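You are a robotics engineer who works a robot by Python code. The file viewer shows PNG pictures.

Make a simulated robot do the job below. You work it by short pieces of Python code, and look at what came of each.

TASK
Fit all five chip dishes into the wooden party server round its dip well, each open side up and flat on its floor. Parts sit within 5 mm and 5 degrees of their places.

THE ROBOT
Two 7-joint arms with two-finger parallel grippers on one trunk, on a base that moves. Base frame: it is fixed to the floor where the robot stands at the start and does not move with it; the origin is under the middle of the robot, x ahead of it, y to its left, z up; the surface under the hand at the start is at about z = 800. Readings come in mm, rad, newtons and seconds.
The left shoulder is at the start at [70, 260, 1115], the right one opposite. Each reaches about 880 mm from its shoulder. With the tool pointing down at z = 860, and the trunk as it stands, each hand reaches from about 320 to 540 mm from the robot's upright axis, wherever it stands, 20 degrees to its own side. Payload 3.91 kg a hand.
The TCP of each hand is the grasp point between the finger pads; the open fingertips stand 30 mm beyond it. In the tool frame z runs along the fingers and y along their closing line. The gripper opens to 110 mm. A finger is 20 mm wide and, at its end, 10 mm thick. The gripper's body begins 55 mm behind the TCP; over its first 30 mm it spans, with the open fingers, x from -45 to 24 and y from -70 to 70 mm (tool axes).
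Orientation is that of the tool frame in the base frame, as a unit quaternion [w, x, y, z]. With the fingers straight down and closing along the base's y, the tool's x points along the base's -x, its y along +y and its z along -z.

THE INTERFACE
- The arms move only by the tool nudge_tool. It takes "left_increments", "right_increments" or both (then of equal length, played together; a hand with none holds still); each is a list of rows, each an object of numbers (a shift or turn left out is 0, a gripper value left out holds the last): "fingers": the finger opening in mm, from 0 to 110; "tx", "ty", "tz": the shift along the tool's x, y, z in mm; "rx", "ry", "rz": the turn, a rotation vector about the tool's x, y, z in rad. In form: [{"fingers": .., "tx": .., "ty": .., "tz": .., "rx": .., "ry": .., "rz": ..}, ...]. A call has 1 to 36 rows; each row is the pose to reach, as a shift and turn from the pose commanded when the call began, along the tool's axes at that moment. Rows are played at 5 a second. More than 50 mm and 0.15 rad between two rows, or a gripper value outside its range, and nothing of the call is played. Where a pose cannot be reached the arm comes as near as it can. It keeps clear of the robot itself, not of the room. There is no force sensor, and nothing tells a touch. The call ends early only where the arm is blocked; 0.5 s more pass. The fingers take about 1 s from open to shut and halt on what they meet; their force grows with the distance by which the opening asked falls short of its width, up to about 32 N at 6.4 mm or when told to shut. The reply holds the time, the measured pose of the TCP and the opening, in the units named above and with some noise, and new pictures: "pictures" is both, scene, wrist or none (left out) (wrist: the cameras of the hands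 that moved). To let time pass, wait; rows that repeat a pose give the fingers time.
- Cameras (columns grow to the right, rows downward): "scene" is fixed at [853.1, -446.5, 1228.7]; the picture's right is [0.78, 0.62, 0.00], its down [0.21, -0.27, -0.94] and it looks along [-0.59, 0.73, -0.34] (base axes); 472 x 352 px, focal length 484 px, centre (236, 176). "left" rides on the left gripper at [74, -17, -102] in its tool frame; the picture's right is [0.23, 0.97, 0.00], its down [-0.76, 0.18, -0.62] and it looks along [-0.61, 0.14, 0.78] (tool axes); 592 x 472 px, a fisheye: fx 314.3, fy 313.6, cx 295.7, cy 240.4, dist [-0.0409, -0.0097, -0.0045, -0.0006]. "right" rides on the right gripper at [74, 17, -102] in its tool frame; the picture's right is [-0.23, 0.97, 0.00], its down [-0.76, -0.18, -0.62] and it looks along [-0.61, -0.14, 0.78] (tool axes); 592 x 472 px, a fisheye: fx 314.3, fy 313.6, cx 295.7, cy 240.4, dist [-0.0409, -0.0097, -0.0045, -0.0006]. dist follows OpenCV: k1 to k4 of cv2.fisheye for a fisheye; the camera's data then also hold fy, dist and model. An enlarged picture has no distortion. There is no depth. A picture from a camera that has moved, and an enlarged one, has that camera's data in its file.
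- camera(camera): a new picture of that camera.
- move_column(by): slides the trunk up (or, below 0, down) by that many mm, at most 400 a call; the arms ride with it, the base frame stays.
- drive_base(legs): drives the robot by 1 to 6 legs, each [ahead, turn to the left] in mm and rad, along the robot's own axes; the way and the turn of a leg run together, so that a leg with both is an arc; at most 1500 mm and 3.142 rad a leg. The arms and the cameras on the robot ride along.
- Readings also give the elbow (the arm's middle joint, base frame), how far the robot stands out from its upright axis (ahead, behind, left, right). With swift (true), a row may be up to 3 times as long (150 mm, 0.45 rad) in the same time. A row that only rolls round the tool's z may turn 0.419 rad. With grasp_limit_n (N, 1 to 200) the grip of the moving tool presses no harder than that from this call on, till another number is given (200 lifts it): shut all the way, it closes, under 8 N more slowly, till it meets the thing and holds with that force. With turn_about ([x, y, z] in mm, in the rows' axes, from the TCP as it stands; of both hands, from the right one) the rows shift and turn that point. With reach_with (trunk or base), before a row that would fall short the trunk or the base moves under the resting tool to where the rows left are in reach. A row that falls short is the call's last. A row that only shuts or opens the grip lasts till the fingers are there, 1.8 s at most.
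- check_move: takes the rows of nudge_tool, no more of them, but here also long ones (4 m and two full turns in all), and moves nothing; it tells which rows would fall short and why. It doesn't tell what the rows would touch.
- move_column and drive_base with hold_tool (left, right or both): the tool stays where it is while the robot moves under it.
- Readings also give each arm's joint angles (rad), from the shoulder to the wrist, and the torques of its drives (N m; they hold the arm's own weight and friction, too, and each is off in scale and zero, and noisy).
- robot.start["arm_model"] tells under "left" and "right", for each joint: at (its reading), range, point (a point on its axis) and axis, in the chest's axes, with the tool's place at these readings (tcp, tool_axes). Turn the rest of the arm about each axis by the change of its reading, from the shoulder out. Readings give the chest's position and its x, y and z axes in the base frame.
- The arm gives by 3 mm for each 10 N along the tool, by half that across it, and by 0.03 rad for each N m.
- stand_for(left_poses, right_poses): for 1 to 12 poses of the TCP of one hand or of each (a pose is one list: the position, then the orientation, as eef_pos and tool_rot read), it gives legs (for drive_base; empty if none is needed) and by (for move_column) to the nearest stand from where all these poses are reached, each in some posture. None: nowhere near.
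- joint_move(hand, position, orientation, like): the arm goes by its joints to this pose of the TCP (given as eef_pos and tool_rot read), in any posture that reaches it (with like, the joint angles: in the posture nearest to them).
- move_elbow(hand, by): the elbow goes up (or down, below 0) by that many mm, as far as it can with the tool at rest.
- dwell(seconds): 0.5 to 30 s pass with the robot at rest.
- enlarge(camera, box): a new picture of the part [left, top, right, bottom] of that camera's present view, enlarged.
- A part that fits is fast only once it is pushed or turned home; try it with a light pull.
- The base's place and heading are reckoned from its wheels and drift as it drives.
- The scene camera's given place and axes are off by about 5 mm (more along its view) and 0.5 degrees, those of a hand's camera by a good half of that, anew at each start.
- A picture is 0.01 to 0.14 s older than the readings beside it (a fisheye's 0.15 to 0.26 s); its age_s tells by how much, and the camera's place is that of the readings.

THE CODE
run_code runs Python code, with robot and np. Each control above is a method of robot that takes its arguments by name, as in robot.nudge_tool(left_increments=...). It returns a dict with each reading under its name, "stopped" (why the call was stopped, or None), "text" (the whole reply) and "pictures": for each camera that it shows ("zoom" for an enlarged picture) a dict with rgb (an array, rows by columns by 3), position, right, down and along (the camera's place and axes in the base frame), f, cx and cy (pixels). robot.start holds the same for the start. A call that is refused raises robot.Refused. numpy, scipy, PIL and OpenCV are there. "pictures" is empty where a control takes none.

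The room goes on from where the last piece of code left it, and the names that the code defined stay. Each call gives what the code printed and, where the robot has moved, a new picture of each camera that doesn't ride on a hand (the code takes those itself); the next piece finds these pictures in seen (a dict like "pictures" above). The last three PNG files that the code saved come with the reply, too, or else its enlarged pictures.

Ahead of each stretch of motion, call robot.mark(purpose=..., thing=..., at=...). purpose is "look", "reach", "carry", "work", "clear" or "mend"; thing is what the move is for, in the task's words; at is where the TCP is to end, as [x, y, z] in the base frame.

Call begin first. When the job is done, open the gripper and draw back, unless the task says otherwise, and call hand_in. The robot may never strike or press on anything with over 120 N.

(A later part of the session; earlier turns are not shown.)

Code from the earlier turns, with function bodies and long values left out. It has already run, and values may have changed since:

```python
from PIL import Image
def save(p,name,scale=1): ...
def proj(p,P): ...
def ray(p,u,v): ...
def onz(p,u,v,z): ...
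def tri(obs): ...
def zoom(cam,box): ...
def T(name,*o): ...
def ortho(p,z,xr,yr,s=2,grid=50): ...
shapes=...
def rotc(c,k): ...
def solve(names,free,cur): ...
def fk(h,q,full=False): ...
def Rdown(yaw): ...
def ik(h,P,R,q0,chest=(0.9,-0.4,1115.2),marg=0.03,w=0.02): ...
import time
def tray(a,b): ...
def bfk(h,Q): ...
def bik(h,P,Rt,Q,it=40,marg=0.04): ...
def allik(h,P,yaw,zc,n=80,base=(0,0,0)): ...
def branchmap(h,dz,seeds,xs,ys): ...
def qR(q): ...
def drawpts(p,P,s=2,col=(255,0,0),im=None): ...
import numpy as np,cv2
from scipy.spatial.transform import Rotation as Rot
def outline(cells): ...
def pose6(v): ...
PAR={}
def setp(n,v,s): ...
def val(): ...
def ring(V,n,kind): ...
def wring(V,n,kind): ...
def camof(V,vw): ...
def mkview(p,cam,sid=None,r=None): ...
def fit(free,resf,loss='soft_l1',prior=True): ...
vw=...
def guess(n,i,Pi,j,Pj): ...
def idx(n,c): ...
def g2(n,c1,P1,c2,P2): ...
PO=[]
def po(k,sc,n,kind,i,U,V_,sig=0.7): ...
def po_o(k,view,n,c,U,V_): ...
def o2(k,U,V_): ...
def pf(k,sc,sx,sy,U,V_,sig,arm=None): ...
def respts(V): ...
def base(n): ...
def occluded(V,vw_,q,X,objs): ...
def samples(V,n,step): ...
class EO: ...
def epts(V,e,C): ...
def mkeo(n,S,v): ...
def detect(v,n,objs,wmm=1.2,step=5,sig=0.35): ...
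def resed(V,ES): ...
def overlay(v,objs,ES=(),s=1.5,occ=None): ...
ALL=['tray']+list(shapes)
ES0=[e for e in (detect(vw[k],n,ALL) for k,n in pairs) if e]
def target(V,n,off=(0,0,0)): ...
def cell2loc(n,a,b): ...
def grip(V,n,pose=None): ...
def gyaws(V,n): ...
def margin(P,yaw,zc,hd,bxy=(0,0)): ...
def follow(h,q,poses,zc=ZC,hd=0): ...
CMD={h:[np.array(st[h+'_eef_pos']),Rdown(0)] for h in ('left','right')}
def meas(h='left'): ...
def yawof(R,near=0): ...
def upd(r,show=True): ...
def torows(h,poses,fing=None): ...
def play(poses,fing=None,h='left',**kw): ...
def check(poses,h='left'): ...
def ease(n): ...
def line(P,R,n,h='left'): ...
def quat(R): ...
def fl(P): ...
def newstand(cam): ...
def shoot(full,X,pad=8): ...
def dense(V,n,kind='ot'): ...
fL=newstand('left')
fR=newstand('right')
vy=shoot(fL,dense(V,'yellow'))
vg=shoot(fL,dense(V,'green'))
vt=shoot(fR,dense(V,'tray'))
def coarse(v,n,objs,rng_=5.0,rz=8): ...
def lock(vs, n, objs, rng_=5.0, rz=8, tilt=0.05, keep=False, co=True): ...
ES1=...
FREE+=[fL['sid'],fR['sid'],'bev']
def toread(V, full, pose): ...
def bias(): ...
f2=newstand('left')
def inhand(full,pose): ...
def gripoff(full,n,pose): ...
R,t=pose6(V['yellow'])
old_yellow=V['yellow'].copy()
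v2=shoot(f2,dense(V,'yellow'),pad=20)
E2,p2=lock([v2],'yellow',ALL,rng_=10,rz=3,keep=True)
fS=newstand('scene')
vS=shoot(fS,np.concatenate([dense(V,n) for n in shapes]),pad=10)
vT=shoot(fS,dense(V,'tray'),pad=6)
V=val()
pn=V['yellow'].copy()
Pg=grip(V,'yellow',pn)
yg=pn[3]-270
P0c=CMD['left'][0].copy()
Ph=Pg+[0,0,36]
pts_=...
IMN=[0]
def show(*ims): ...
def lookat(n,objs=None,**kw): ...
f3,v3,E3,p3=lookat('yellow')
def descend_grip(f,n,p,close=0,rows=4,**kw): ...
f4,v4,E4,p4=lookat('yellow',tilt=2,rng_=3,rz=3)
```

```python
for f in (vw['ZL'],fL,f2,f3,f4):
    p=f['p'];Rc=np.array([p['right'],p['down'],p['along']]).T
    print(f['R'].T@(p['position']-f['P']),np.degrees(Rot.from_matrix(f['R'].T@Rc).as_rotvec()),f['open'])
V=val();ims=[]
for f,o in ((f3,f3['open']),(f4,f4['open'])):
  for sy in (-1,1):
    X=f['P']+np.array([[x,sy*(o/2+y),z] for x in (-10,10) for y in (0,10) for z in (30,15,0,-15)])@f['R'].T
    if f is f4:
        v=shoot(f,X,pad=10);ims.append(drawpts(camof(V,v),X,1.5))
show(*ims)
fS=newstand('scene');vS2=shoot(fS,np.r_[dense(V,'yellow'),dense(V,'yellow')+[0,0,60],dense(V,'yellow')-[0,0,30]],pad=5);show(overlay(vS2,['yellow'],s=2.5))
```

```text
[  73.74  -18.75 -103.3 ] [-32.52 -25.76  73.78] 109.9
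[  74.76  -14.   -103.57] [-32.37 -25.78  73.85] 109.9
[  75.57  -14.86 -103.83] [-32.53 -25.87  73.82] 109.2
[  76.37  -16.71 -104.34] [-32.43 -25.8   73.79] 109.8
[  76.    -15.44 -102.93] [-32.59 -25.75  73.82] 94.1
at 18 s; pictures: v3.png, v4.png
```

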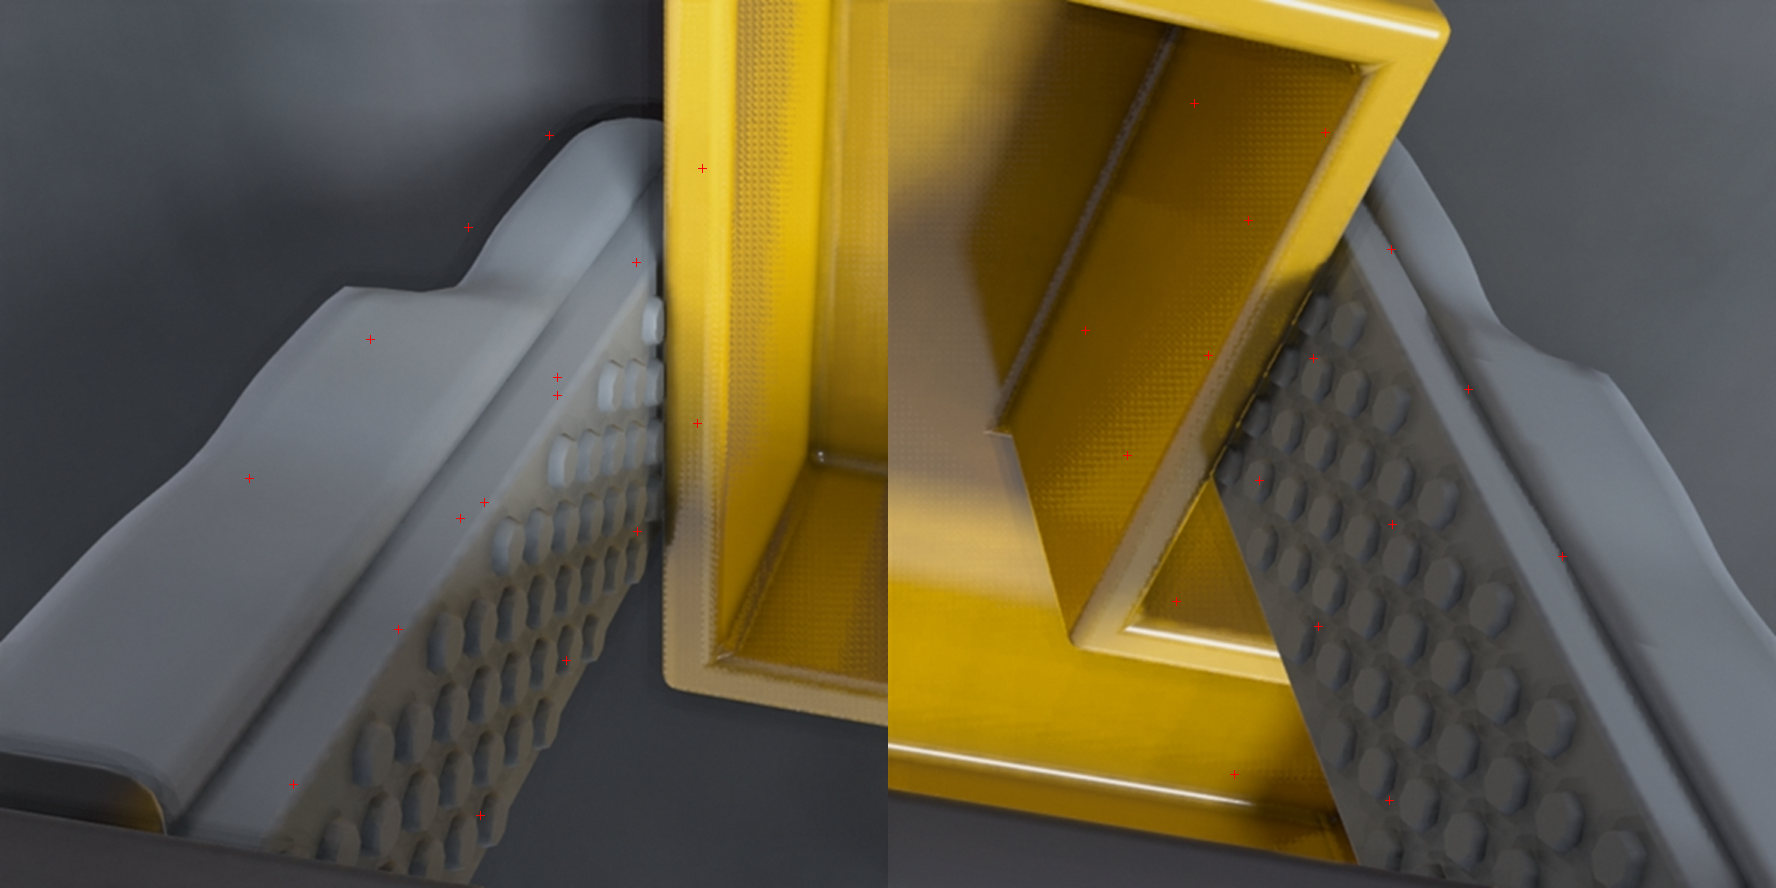

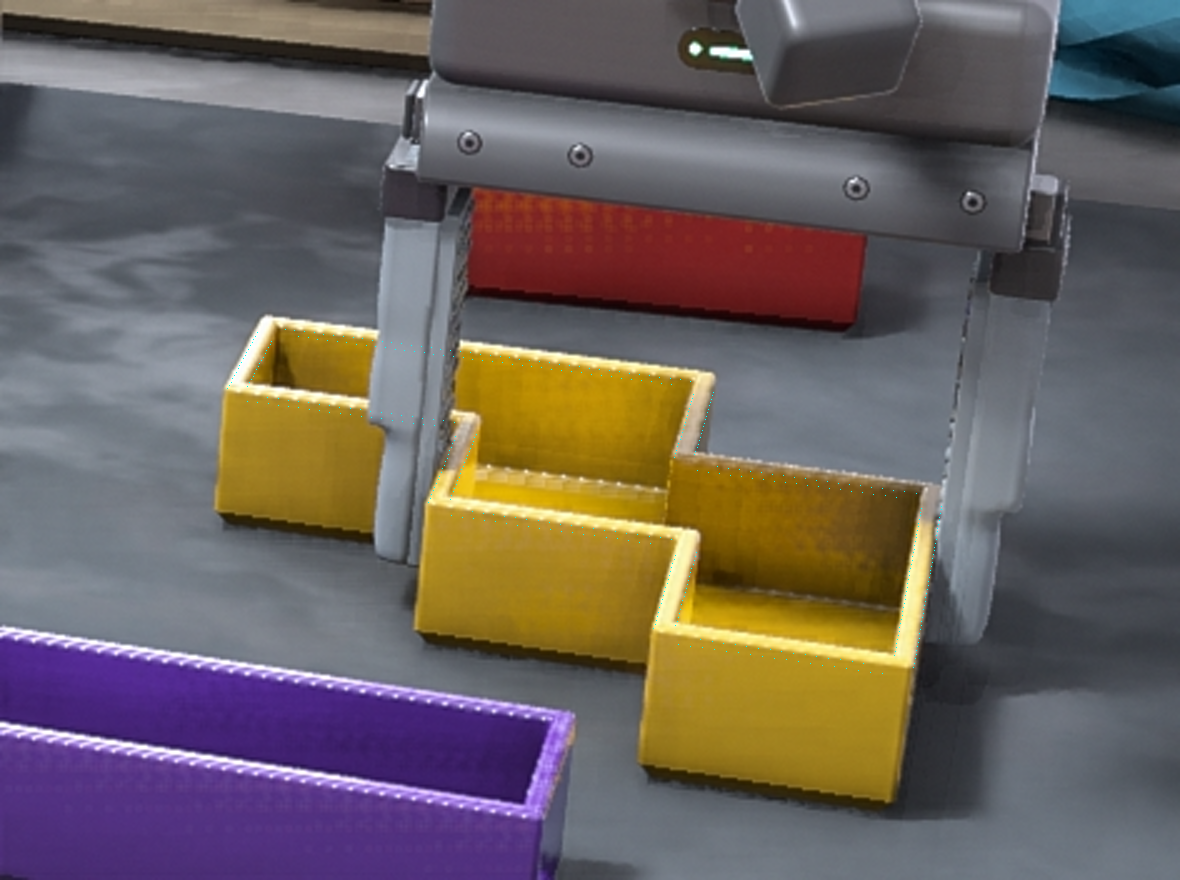

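```python
def Rcam(p):
    U,_,Wt=np.linalg.svd(np.array([p['right'],p['down'],p['along']]).T);return U@Wt
HE={'left':(np.array([74,-17,-102.]),Rot.from_matrix([f['R'].T@Rcam(f['p']) for f in (vw['ZL'],fL,f2,f3,f4)]).mean().as_matrix()),
    'right':(np.array([74,17,-102.]),Rot.from_matrix([f['R'].T@Rcam(f['p']) for f in (vw['ZR'],fR)]).mean().as_matrix())}
def fixview(v):
    if v['cam']!='scene': v['R']=Rcam(v['p'])@HE[v['cam']][1].T
for v in list(vw.values())+[x[0] for x in PO]+[fL,fR,vy,vg,vt,f2,v2,f3,v3,f4,v4]: fixview(v)
_mk=mkview
def mkview(p,cam,sid=None,r=None):
    v=_mk(p,cam,sid,r);fixview(v)
    if sid: PAR[sid][2]=np.array([1.,1,1,.1,.1,.1])
    return v
for k in PAR:
    if k[:2] in('sL','sR'): PAR[k][2]=np.array([1.,1,1,.1,.1,.1])
def camof(V,vw):
    p=vw['p']
    if vw['cam']=='scene': R=Rcam(p);C=np.array(p['position'],float)
    else: C=vw['P']+vw['R']@HE[vw['cam']][0];R=vw['R']@HE[vw['cam']][1]
    c=V['cam_'+vw['cam']];C=C+R@c[:3];R=R@Rot.from_rotvec(np.radians(c[3:])).as_matrix()
    if vw.get('sid') in V and not vw.get('nostand'):
        s=V[vw['sid']];Rs=Rot.from_rotvec(np.radians(s[3:])).as_matrix();C=vw['P']+s[:3]+Rs@(C-vw['P']);R=Rs@R
    q=dict(p);q.update(position=C,right=R[:,0],down=R[:,1],along=R[:,2]);return q
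# the yellow dish at its first place, at its second, and in the hand
for nm,pose,EE in (('yellow@2',p3,E3+E2),('yellow@3',p4,E4)):
    setp(nm,pose,[10,10,10,5,.05,.05] if nm[-1]=='2' else [10,10,10,5,.3,.3])
    for e in EE:e.n=nm
ynow=[x.copy() for x in PAR['yellow']];setp('yellow',old_yellow,[20,20,10,10,.05,.05])
PAR[f2['sid']][2]=np.array([3.,3,3,.5,.5,.5])
def standpose(V,f):
    s=V[f['sid']];return f['P']+s[:3],Rot.from_rotvec(np.radians(s[3:])).as_matrix()@f['R']
def extra(V):
    P,R=standpose(V,f4);d=R.T@(grip(V,'yellow',V['yellow@3'])-P)
    return np.array([d[1]/0.15,(2*V['dim'][0]-V['dim'][1]-94.2)/0.5,(V['yellow@2'][2]-V['yellow'][2])/.05,(V['yellow@3'][2]-V['yellow'][2])/.3]+[(V[n][2]-V['yellow'][2])/.1 for n in ('purple','green','red','blue')])
FR2=FREE+['yellow@2','yellow@3',f2['sid'],f3['sid'],f4['sid']]
t=time.time();sd=fit(FR2,lambda V:np.r_[respts(V),resed(V,ES0+ES1+E2+E3+E4)*0.6,extra(V)]);print(time.time()-t)
for n in sd: print(n,PAR[n][0],sd[n])
V=val();print(extra(V));print('camera in tool',HE['left'][0]+HE['left'][1]@V['cam_left'][:3])
```

```text
47.553255558013916
cam_left [-0.3   2.77  3.26 -0.13 -0.01  0.03] [0.29 0.43 0.85 0.08 0.09 0.09]
cam_right [ 2.79 -0.27  2.74 -0.09 -0.1  -0.05] [0.52 0.51 1.25 0.08 0.1  0.1 ]
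cam_scene [-2.45 -1.38 -6.19 -0.3   0.3  -0.12] [1.69 1.03 1.65 0.02 0.09 0.04]
sL0 [ 0.33  0.33 -0.09  0.01  0.03 -0.08] [0.71 0.64 0.6  0.07 0.08 0.07]
sR0 [-0.62  0.08 -0.24 -0.06 -0.05 -0.02] [0.61 0.6  0.69 0.07 0.07 0.07]
dim [48.    1.89  3.53 30.75] [0.09 0.1  0.08 3.  ]
tdim [241.79 269.39  46.12  13.99  16.99  27.13] [0.44 0.49 0.14 0.12 0.07 0.14]
tray [490.01  77.15 827.16  22.11  -0.     0.  ] [0.75 0.68 1.05 0.1  0.01 0.01]
fing [10.    0.88 29.89] [0.16 0.3  0.48]
purple [386.3  276.67 839.22  16.79  -0.    -0.02] [0.61 0.56 1.03 0.11 0.05 0.04]
green [286.46 411.97 839.24  13.49  -0.01   0.  ] [0.66 0.65 1.03 0.12 0.05 0.05]
yellow [407.7  441.41 839.23  17.43  -0.04  -0.  ] [0.65 0.66 1.03 0.11 0.04 0.04]
red [388.53 692.28 839.24  21.77   0.    -0.01] [0.9  0.99 1.04 0.14 0.05 0.05]
blue [188.49 612.96 839.27  21.67   0.    -0.01] [0.88 0.93 1.04 0.14 0.05 0.05]
sL1 [-0.69 -0.38 -0.58  0.03 -0.01  0.06] [0.77 0.71 0.53 0.09 0.08 0.07]
sR2 [ 0.96  0.03 -0.04  0.05  0.03  0.01] [0.75 0.75 0.71 0.07 0.07 0.07]
bev [-0.34] [0.17]
yellow@2 [446.22 439.54 839.23  17.28  -0.02  -0.01] [1.01 1.03 1.03 0.18 0.05 0.05]
yellow@3 [444.42 438.9  839.27  16.99   0.08  -0.01] [1.06 1.1  1.05 0.22 0.26 0.24]
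sL4 [-0.98 -0.01  0.92 -0.16 -0.12  0.09] [0.97 0.98 0.56 0.26 0.21 0.17]
sL6 [ 0.11 -0.03  1.35  0.01  0.03 -0.  ] [0.94 0.94 0.54 0.1  0.09 0.1 ]
sL7 [-0.01 -0.03 -0.4   0.   -0.01  0.  ] [1.   1.   0.64 0.1  0.1  0.1 ]
[ 0.41 -0.18 -0.07  0.12 -0.11  0.05  0.07  0.33]
camera in tool [  69.84  -16.34 -101.18]
at 18 s; pictures: none, as the robot has not moved
```

```python
PAR['dim'][0]=np.array([48,1.9,3.53,31]);PAR['tdim'][0]=np.array([241.85,269.45,46.1,14,17,27.1])
V=val()
def route(wps,vmax=42,wmax=0.135,acc=0.28,cut=None):
    # wps: rows of x,y,z,yaw; corners are rounded; returns poses at 5 per second
    W=np.array(wps,float);pts=[W[0]]
    for i in range(1,len(W)-1):
        a,b=cut[i-1] if cut else (25,25);d0=W[i-1]-W[i];d1=W[i+1]-W[i]
        A=W[i]+d0*min(1,a/np.linalg.norm(d0[:3]));B=W[i]+d1*min(1,b/np.linalg.norm(d1[:3]))
        pts+=[(1-s)**2*A+2*s*(1-s)*W[i]+s*s*B for s in np.linspace(0,1,12)]
    pts=np.array(pts+[W[-1]]);d=np.diff(pts,axis=0)
    c=np.r_[0,np.cumsum(np.maximum(np.linalg.norm(d[:,:3],axis=1)/vmax,np.radians(np.abs(d[:,3]))/wmax)+1e-9)]
    n=1
    while True:
        k=np.arange(n);v=np.minimum(1,np.minimum((k+1)*acc,(n-k)*acc*0.8))
        if v.sum()>=c[-1]:break
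        n+=1
    s=np.cumsum(v)/v.sum()*c[-1];o=np.stack([np.interp(s,c,pts[:,j]) for j in range(4)],1)
    return [(p[:3],Rdown(p[3])) for p in o]
def held(V,f,pose):
    P,R=standpose(V,f);Rd,t=pose6(pose);return R.T@Rd,R.T@(t-P)
def toolfor(pose,ih):
    Rd,t=pose6(pose);R=Rd@ih[0].T;return t-R@ih[1],R
def topose(R,t,near):
    e=Rot.from_matrix(R).as_euler('xyz',degrees=True);return np.r_[t,e[2]+360*np.round((near-e[2])/360),e[0],e[1]]
def carry(n,ih,lift=68,hov=39,y0=None,y1=None,via=[],do=True):
    V=val();P1,R1=toolfor(target(V,n),ih);P0,R0=CMD['left'];y0=yawof(R0,y0);y1=yawof(R1,y1)
    W=[np.r_[P0,y0],np.r_[P0+[0,0,lift],y0]]+[np.r_[v[:2],P0[2]+lift,y0+(y1-y0)*v[2]] for v in via]+[np.r_[P1+[0,0,lift-2],y1],np.r_[P1+[0,0,hov],y1]]
    path=route(W,cut=[(28,45)]+[(70,70)]*len(via)+[(60,22)]);print(len(path),'rows',P1,y0,y1);check(path)
    return path
IH=held(V,f4,V['yellow@3']);print(IH)
path=carry('yellow',IH,y0=-253,y1=-158)
print(np.array([np.r_[p,yawof(R,-200)] for p,R in path]))
```

```text
(array([[ 0., -1.,  0.],
       [-1., -0.,  0.],
       [-0., -0., -1.]]), array([50.49, 72.05,  9.7 ]))
17 rows [452.21  35.97 850.51] -252.81866372777046 -157.88225130807933
every row is in reach
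[[ 498.13  507.31  860.33 -252.82]
 [ 498.13  507.31  883.7  -252.82]
 [ 496.6   491.53  911.92 -249.64]
 [ 492.88  453.37  916.63 -241.95]
 [ 489.16  415.22  916.62 -234.27]
 [ 485.44  377.06  916.61 -226.58]
 [ 481.73  338.9   916.6  -218.9 ]
 [ 478.01  300.75  916.59 -211.21]
 [ 474.29  262.59  916.57 -203.53]
 [ 470.57  224.43  916.56 -195.84]
 [ 466.86  186.28  916.55 -188.16]
 [ 463.14  148.12  916.54 -180.47]
 [ 459.42  109.97  916.53 -172.79]
 [ 456.09   75.78  915.78 -165.9 ]
 [ 453.59   50.14  910.65 -160.74]
 [ 452.28   36.66  898.79 -158.02]
 [ 452.21   35.97  889.51 -157.88]]
at 18 s; pictures: scene
```

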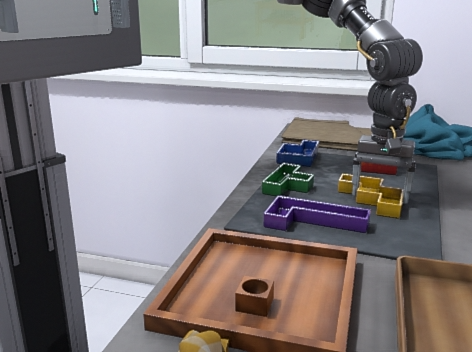

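```python
robot.mark(purpose='carry',thing='yellow chip dish',at=fl(toolfor(target(V,'yellow'),IH)[0]))
play(path)
def tiles(f,X,maxpx=230,pad=10):
    q=camof(val(),f);X=X[(X-q['position'])@q['along']>10];uv=proj(q,X);H,W=q['rgb'].shape[:2]
    m=(uv[:,0]>0)&(uv[:,0]<W)&(uv[:,1]>0)&(uv[:,1]<H)&~occluded(val(),f,q,X,[]);X=X[m];uv=uv[m]
    if len(X)<2:return []
    lo=uv.min(0);hi=uv.max(0);k=np.maximum(1,np.ceil((hi-lo)/maxpx)).astype(int);c=np.minimum(((uv-lo)/(hi-lo+1e-6)*k).astype(int),k-1);out=[]
    for key in sorted(set(map(tuple,c))):
        m=(c==key).all(1)
        if m.sum()>=3:
            v=shoot(f,X[m],pad)
            if v: out.append(v)
    return out
def dense(V,n,kind='ot'):
    A=wring(V,n,kind);return np.concatenate([A+(np.roll(A,-1,0)-A)*s for s in np.linspace(0,1,12,endpoint=False)])
f5=newstand('left');V=val()
Rd=f5['R']@IH[0];setp('yellow',topose(Rd,f5['P']+f5['R']@IH[1],112),[10,10,10,5,2,2]);V=val()
vh=shoot(f5,dense(V,'yellow'),12);vts=tiles(f5,np.r_[dense(V,'tray','it'),dense(V,'tray'),dense(V,'tray','wt')],300)
print(len(vts),[v['p']['f'] for v in vts])
show(overlay(f5,['tray','yellow'],s=2))
show(*[overlay(v,['tray','yellow'],s=1) for v in [vh]+vts[:2]])
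```

```text
t 21.8 stopped None | L [453.1  36.3 889.4] yaw -158.10 z-axis [0.0023, -0.0016, -1.0] open 94.1 q [1.463, 0.066, -1.92, 1.656, -1.222, -0.141, 0.396]
   meas-cmd [ 0.89  0.33 -0.11] [-0.09 -0.13 -0.22] chest [-0.1, 0.2, 1289.9] base [0.7, -1.5, 0.001] tq [23.17, -0.18, 8.17, 1.11, 0.05, -0.14, 0.1]
2 [257.7, 249.6]
at 22 s; pictures: scene, v5.png, v6.png
```

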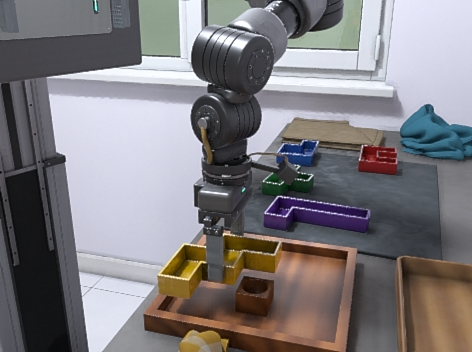

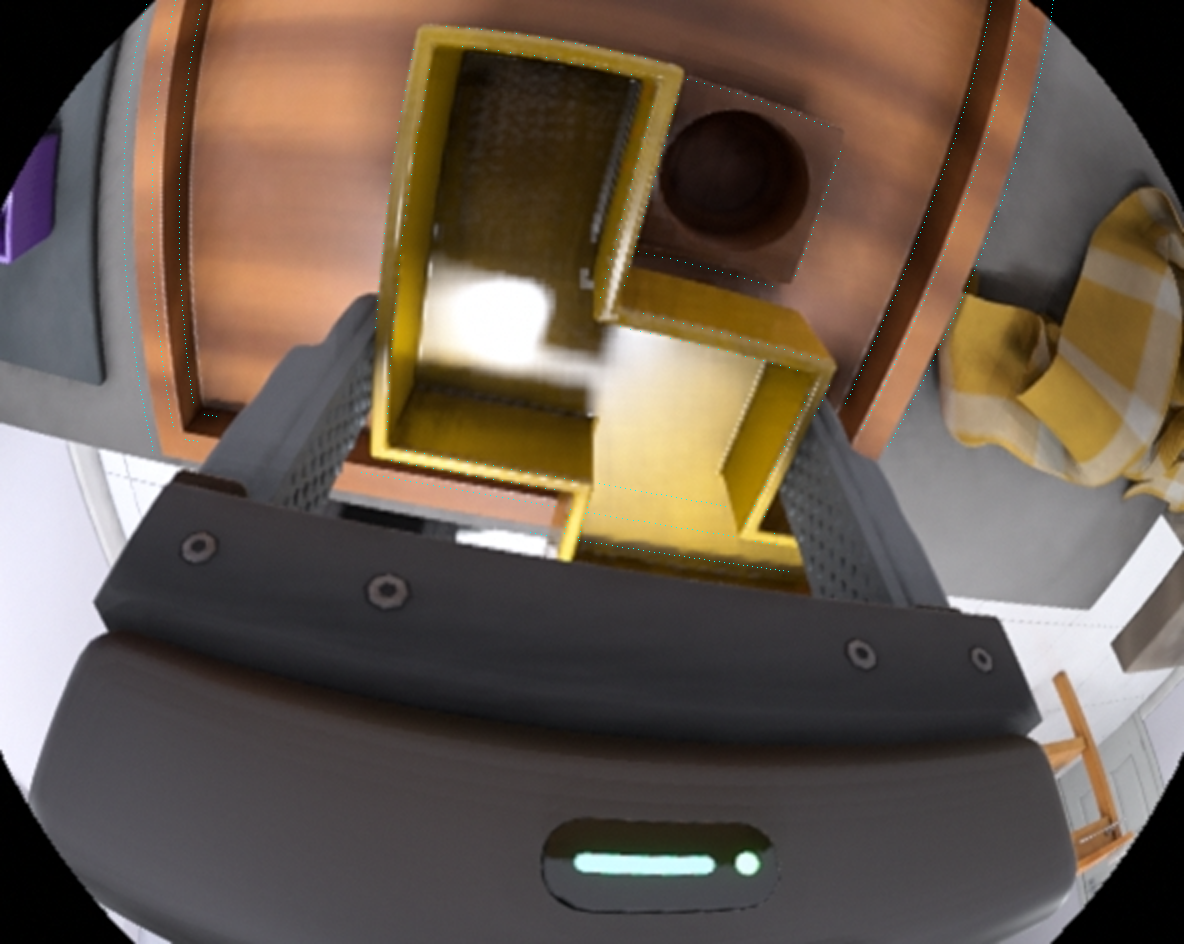

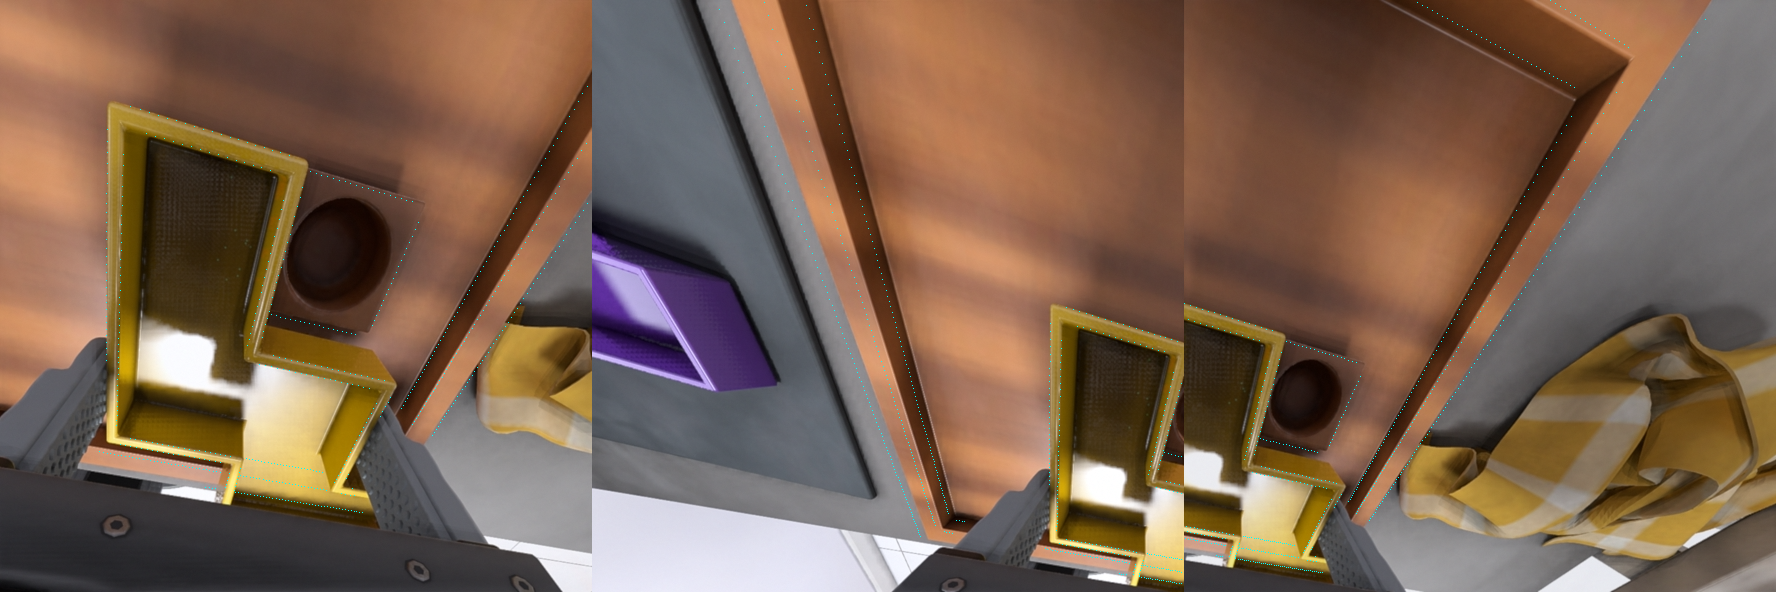

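```python
_occ=occluded
def occluded(V,vw_,q,X,objs):
    occ=_occ(V,vw_,q,X,objs);C=q['position']
    for n in objs:
        if n=='tray':continue
        R,t=pose6(V[n]);c=(C-t)@R;x=(X-t)@R;d=c-x;s=(-27-x[:,2])/d[:,2];h=np.round((x+s[:,None]*d)[:,:2]/V['dim'][0]).astype(int)
        S=set(shapes[base(n)]);occ|=(s>0)&(s<1)&np.array([tuple(k) in S for k in h],bool)
    return occ
from shapely.geometry import Polygon as _P
```

```text
Traceback (most recent call last):
  File "code33", line 9, in <module>
    from shapely.geometry import Polygon as _P
ModuleNotFoundError: No module named 'shapely'
at 22 s; pictures: none, as the robot has not moved
```

```python
PLACED=[]
def intray(V,n,pose=None):
    # offset of a dish from its nominal place, at its centre, in tray axes: a, b, z, yaw, tilt about a, tilt about b
    pose=V[n] if pose is None else pose;c=np.r_[np.mean(shapes[n],0)*48,-15];Rt,_=pose6(V['tray'])
    R,t=pose6(pose);R0,t0=pose6(target(V,n));w=np.degrees(Rt.T@Rot.from_matrix(R@R0.T).as_rotvec())
    return np.r_[Rt.T@(R@c+t-R0@c-t0),w[2],w[0],w[1]]
def poly(V,n,pose=None,kind='ot'):
    R,t=pose6(V[n] if pose is None else pose);Rt,tt=pose6(V['tray']);return ((ring(V,n,kind)@R.T+t-tt)@Rt)[:,:2].astype(np.float32)
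def gapto(A,B):
    def pts(A): return np.concatenate([A+(np.roll(A,-1,0)-A)*s for s in np.linspace(0,1,10,endpoint=False)])
    return min(min(-cv2.pointPolygonTest(B,(float(x),float(y)),True) for x,y in pts(A)),min(-cv2.pointPolygonTest(A,(float(x),float(y)),True) for x,y in pts(B)))
def gaps(V,n,pose=None,others=None,kind='ot'):
    A=poly(V,n,pose,kind);o={'wall':float(V['tdim'][0]/2-np.abs(A).max()),'well':gapto(A,poly(V,'tray',kind='wt'))}
    for m in (PLACED if others is None else others):
        if m!=n:o[m]=gapto(A,poly(V,m))
    return {k:round(x,2) for k,x in o.items() if x<8}
def survey(hn=None,ih=None,rng_=5,use_right=False,pics=True,tilt=2):
    f=newstand('left');s=newstand('scene');s['hands']=[f];sid=f['sid']
    PAR[sid][0]=np.r_[DRIFT];PAR[sid][1]=np.r_[DRIFT];PAR[sid][2]=np.array([3,3,3,.25,.25,1.])
    objs=['tray']+PLACED+([hn] if hn else [])
    def sethn():
        if hn:
            P,R=standpose(val(),f);setp(hn,topose(R@ih[0],P+R@ih[1],target(val(),hn)[3]),[10,10,10,5,tilt,tilt])
    sethn();V=val()
    X=np.r_[dense(V,'tray','it'),dense(V,'tray'),dense(V,'tray','wt')]
    for m in PLACED:X=np.r_[X,dense(V,m)]
    q=camof(V,f);uv=proj(q,X);lv=[]
    for box in ([60,40,300,280],[280,40,520,280],[180,15,420,150]):
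        v={k:x for k,x in f.items() if k!='g'};v['p']=zoom('left',box);lv.append(v)
    vh=tiles(f,dense(V,hn),330,12) if hn else []
    sv=tiles(s,X if not hn else np.r_[X,dense(V,hn)],125,8)
    wide={k:x for k,x in f.items() if k!='g'};wide['p']=zoom('left',[70,40,520,300])
    ds=coarse(shoot(s,dense(V,'tray'),6),'tray',objs,3,0);d=coarse(wide,'tray',objs,rng_,4.5)
    print('coarse: tray in scene',ds,'in hand view',d);PAR[sid][0][:3]-=d;sethn()
    if hn: PAR[hn][0][:3]+=coarse(vh[0],hn,objs,2,1.5)
    for m in ['tray']+PLACED: PAR[m][1]=PAR[m][0].copy();PAR[m][2]=np.array([3,3,.3 if m=='tray' else 1,1,.01 if m=='tray' else .5,.01 if m=='tray' else .5])
    free=[sid]+objs
    for w in (1.8,1.1,0.8):
        ES=[e for e in [detect(v,m,objs,w,step=6) for v in lv+sv for m in objs]+[detect(v,hn,objs,w,step=4) for v in vh] if e]
        for e in ES:
            if e.v['cam']=='scene': e.sig=e.sig*1.5
        sd=fit(free,lambda V:resed(V,ES))
    V=val();print('stand',V[sid],'tray',V['tray'][:4])
    for m in objs:
        print(m,'n/mad',[(c,len(r),round(float(np.median(np.abs(r))),2)) for c in('left','scene') for E in [[e for e in ES if e.n==m and e.v['cam']==c]] if E for r in [resed(V,E)]],'' if m=='tray' else ('off',intray(V,m),gaps(V,m,others=objs[1:])))
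    if pics:
        show(overlay(wide,objs,s=1.6),overlay(shoot(s,X if not hn else np.r_[X,dense(V,hn)],8),objs,s=2))
    return f,ES
DRIFT=np.zeros(6)
t=time.time();f5,E5=survey('yellow',IH);print(time.time()-t)
V=val();ih5=held(V,f5,V['yellow']);print(ih5[1],IH[1],np.degrees(Rot.from_matrix(ih5[0]@IH[0].T).as_rotvec()))
```

```text
coarse: tray in scene [0. 0. 0.] in hand view [ 0.2 -1.5 -4.5]
stand [-0.86  0.61  3.53  0.29 -0.03 -0.31] tray [490.2   77.14 827.14  22.08]
tray n/mad [('left', 193, 0.6), ('scene', 338, 0.29)] 
yellow n/mad [('left', 275, 0.17), ('scene', 87, 0.48)] ('off', array([ 0.13,  1.  , 42.22, -0.47,  0.23,  0.12]), {'wall': 1.38, 'well': 1.63})
18.50932741165161
[50.57 72.1  10.03] [50.49 72.05  9.7 ] [-0.06 -0.26 -0.03]
at 22 s; pictures: v7.png
```

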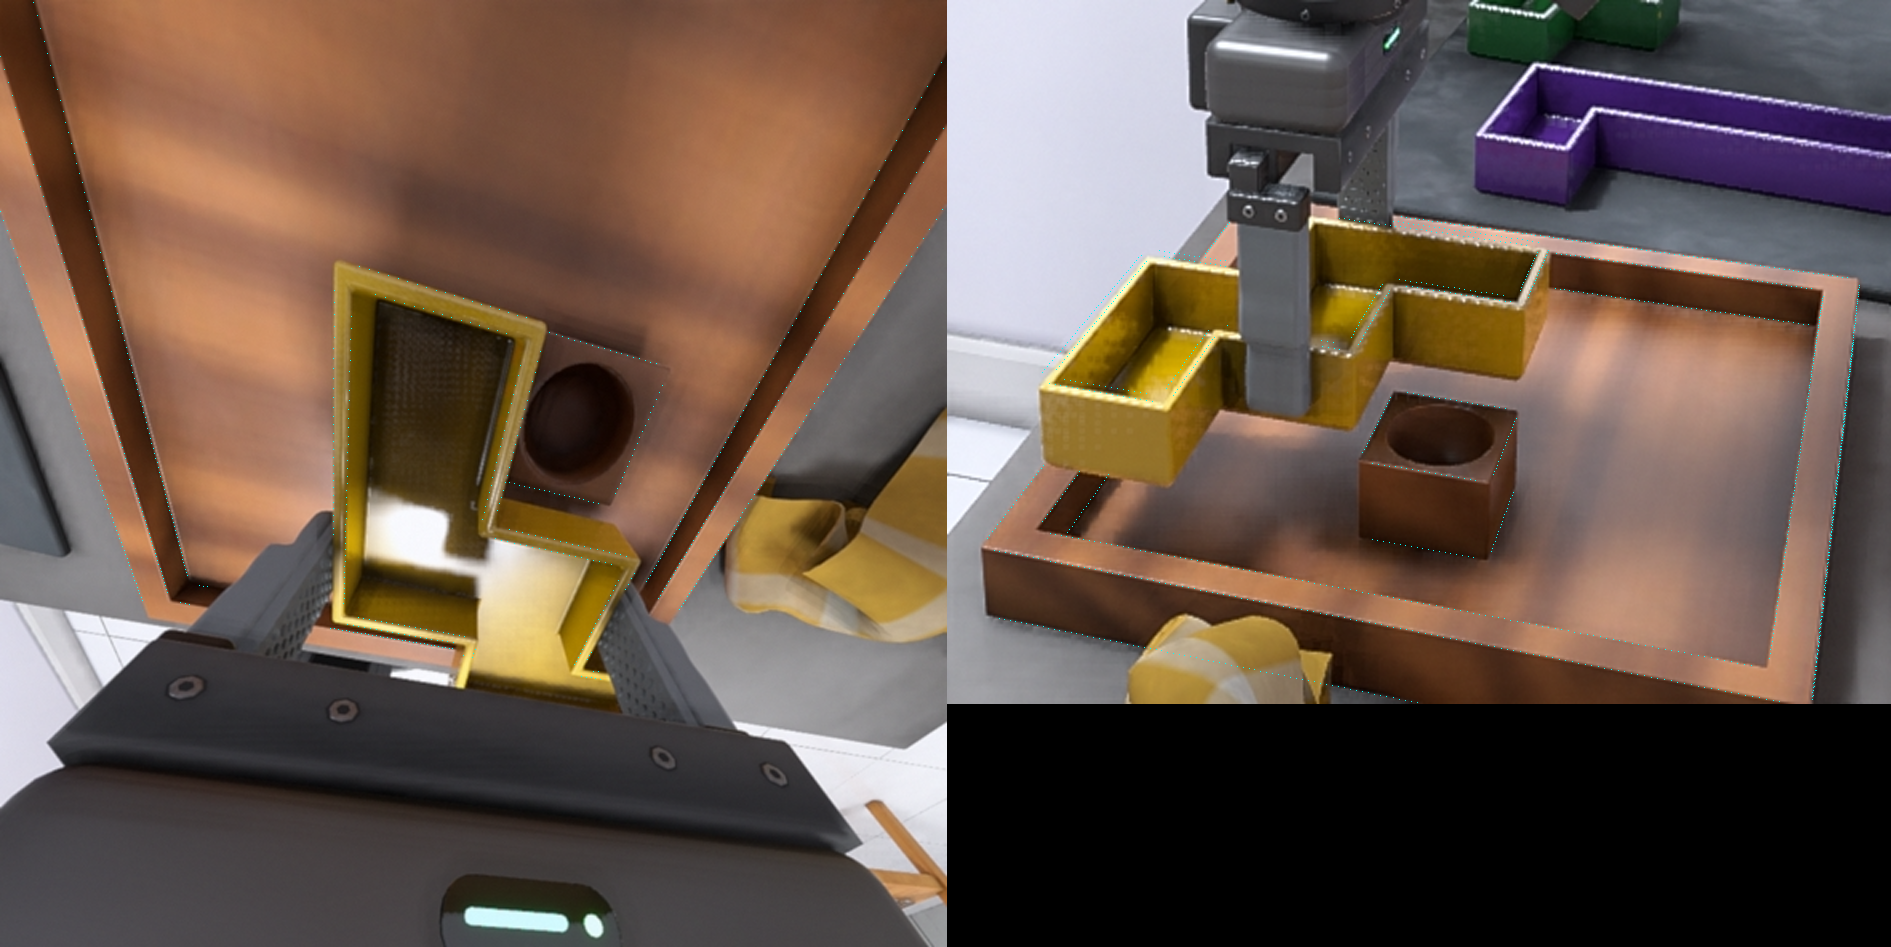

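```python
V=val()
lvs=[];[lvs.append(e.v) for e in E5 if e.v['cam']=='left' and not any(e.v is x for x in lvs)]
for e in E5:
    if e.n=='tray' and e.v['cam']=='left':
        r=resed(V,[e])
        print([(k,i,int(m.sum()),round(float(np.median(r[m])),1)) for k in e.kinds for i in range(4) for m in [(e.kind==k)&(e.i==i)] if m.any()])
show(overlay(lvs[0],['tray','yellow'],E5,s=1.6),overlay(lvs[1],['tray','yellow'],E5,s=1.6))
svs=[];[svs.append(e.v) for e in E5 if e.v['cam']=='scene' and e.n=='yellow' and not any(e.v is x for x in svs)]
show(*[overlay(v,['tray','yellow'],E5,s=2) for v in svs[:2]])
```

```text
[(np.str_('ib'), 2, 23, 1.9), (np.str_('ib'), 3, 1, -0.6), (np.str_('it'), 2, 23, -0.6), (np.str_('it'), 3, 12, -0.5), (np.str_('ot'), 2, 24, -0.1)]
[(np.str_('ib'), 0, 23, 1.5), (np.str_('it'), 0, 22, -0.5), (np.str_('ot'), 0, 23, -0.2), (np.str_('wt'), 0, 5, -0.6), (np.str_('wt'), 1, 6, -1.5), (np.str_('wt'), 3, 5, -0.8)]
[(np.str_('ib'), 0, 7, 2.5), (np.str_('it'), 0, 3, -0.4), (np.str_('wt'), 0, 5, -0.5), (np.str_('wt'), 1, 6, -1.4), (np.str_('wt'), 3, 5, -0.7)]
at 22 s; pictures: v8.png, v9.png
```

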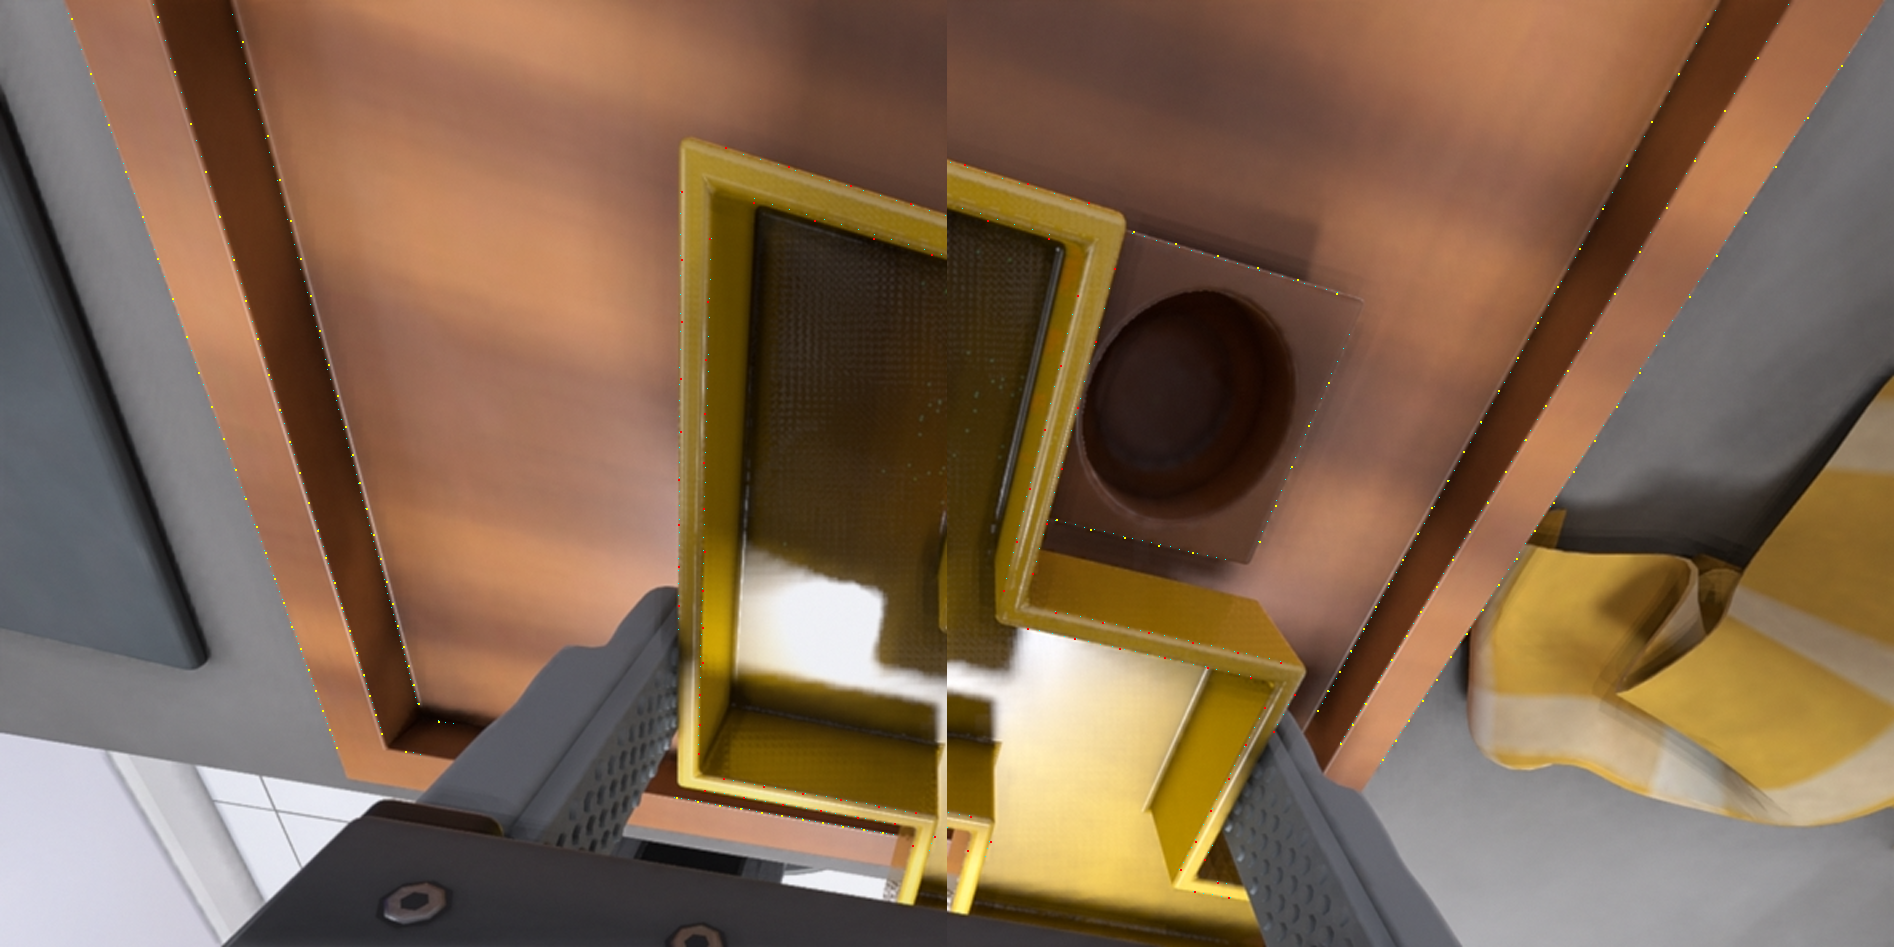

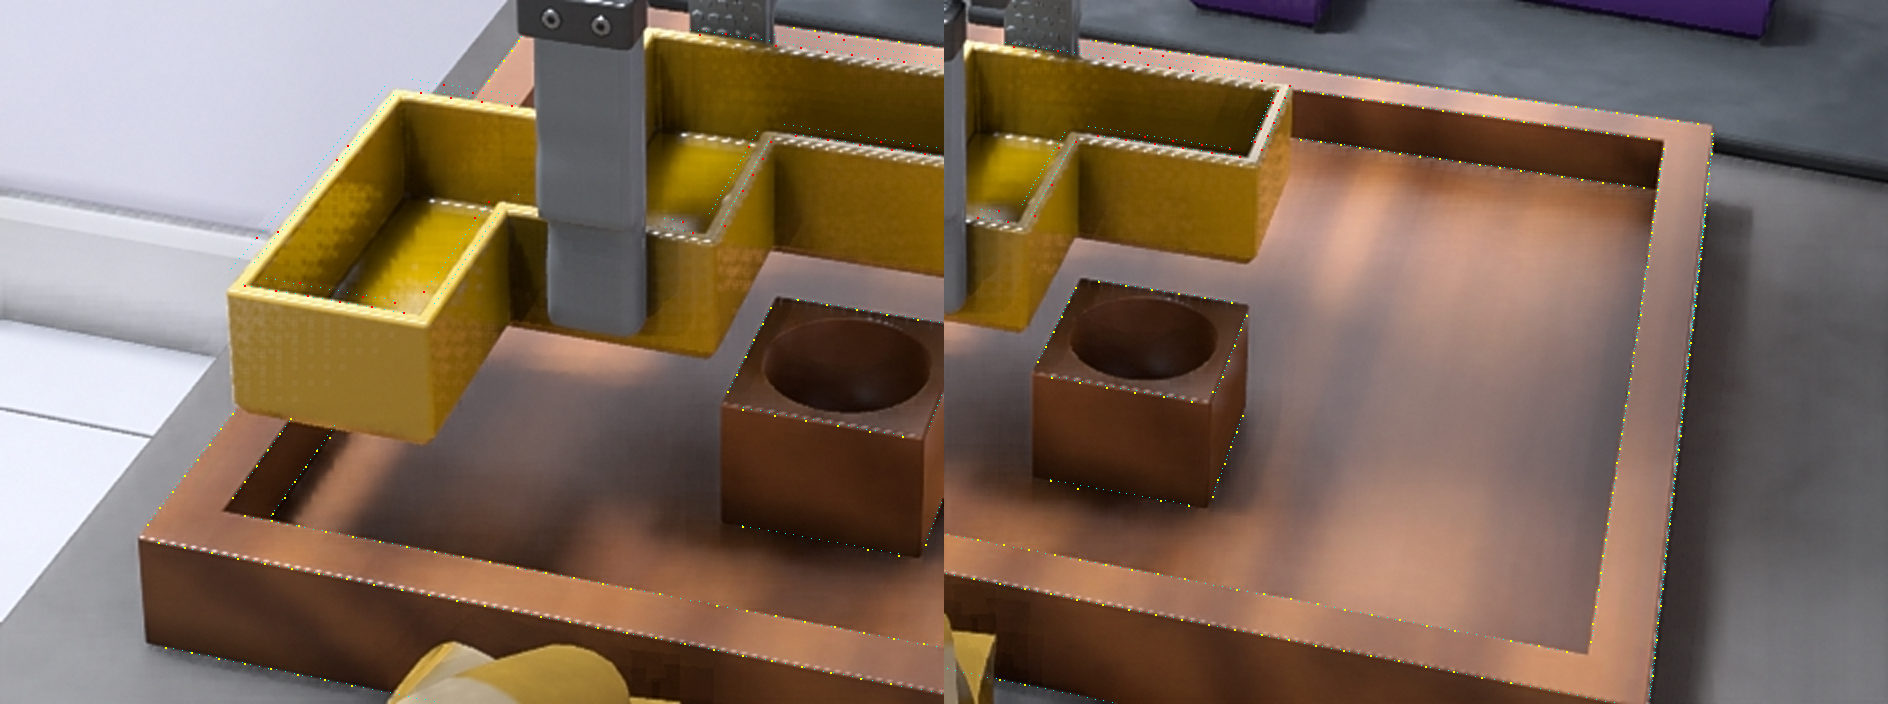

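```python
def samples(V,n,step):
    S=[]
    for kind in (['it','ot','wt','wb'] if n=='tray' else ['ot','it']):
        A=ring(V,n,kind)
        for i in range(len(A)):
            L=np.linalg.norm(A[(i+1)%len(A)]-A[i]);m=max(2,int((L-8)/step))
            for s in np.linspace(5/L,1-5/L,m):S.append((kind,i,s))
    return S
def settle(): return upd(robot.dwell(seconds=0.5))
settle()
f5,E5=survey('yellow',IH)
V=val();ih5=held(V,f5,V['yellow']);print(ih5[1],IH[1],np.degrees(Rot.from_matrix(ih5[0]@IH[0].T).as_rotvec()))
```

```text
t 22.3 stopped None | L [453.2  36.3 889.7] yaw -158.10 z-axis [0.0023, -0.0016, -1.0] open 94.1 q [1.463, 0.066, -1.92, 1.656, -1.222, -0.141, 0.396]
   meas-cmd [0.99 0.33 0.19] [-0.09 -0.13 -0.22] chest [-0.1, -0.0, 1289.9] base [0.7, -1.5, 0.001] tq [23.1, -0.22, 8.14, 1.3, -0.03, -0.04, 0.12]
coarse: tray in scene [0. 0. 0.] in hand view [ 1.5 -1.   0. ]
stand [-1.18  0.86  0.16  0.11 -0.07 -0.02] tray [490.22  77.12 827.2   22.08]
tray n/mad [('left', 137, 0.26), ('scene', 304, 0.26)] 
yellow n/mad [('left', 279, 0.19), ('scene', 157, 0.36)] ('off', array([ 0.18,  1.23, 39.32, -0.23, -0.05, -0.08]), {'wall': 1.71, 'well': 1.69})
[50.64 72.07  9.56] [50.49 72.05  9.7 ] [-0.14 -0.05 -0.05]
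at 22 s; pictures: scene, v10.png
```

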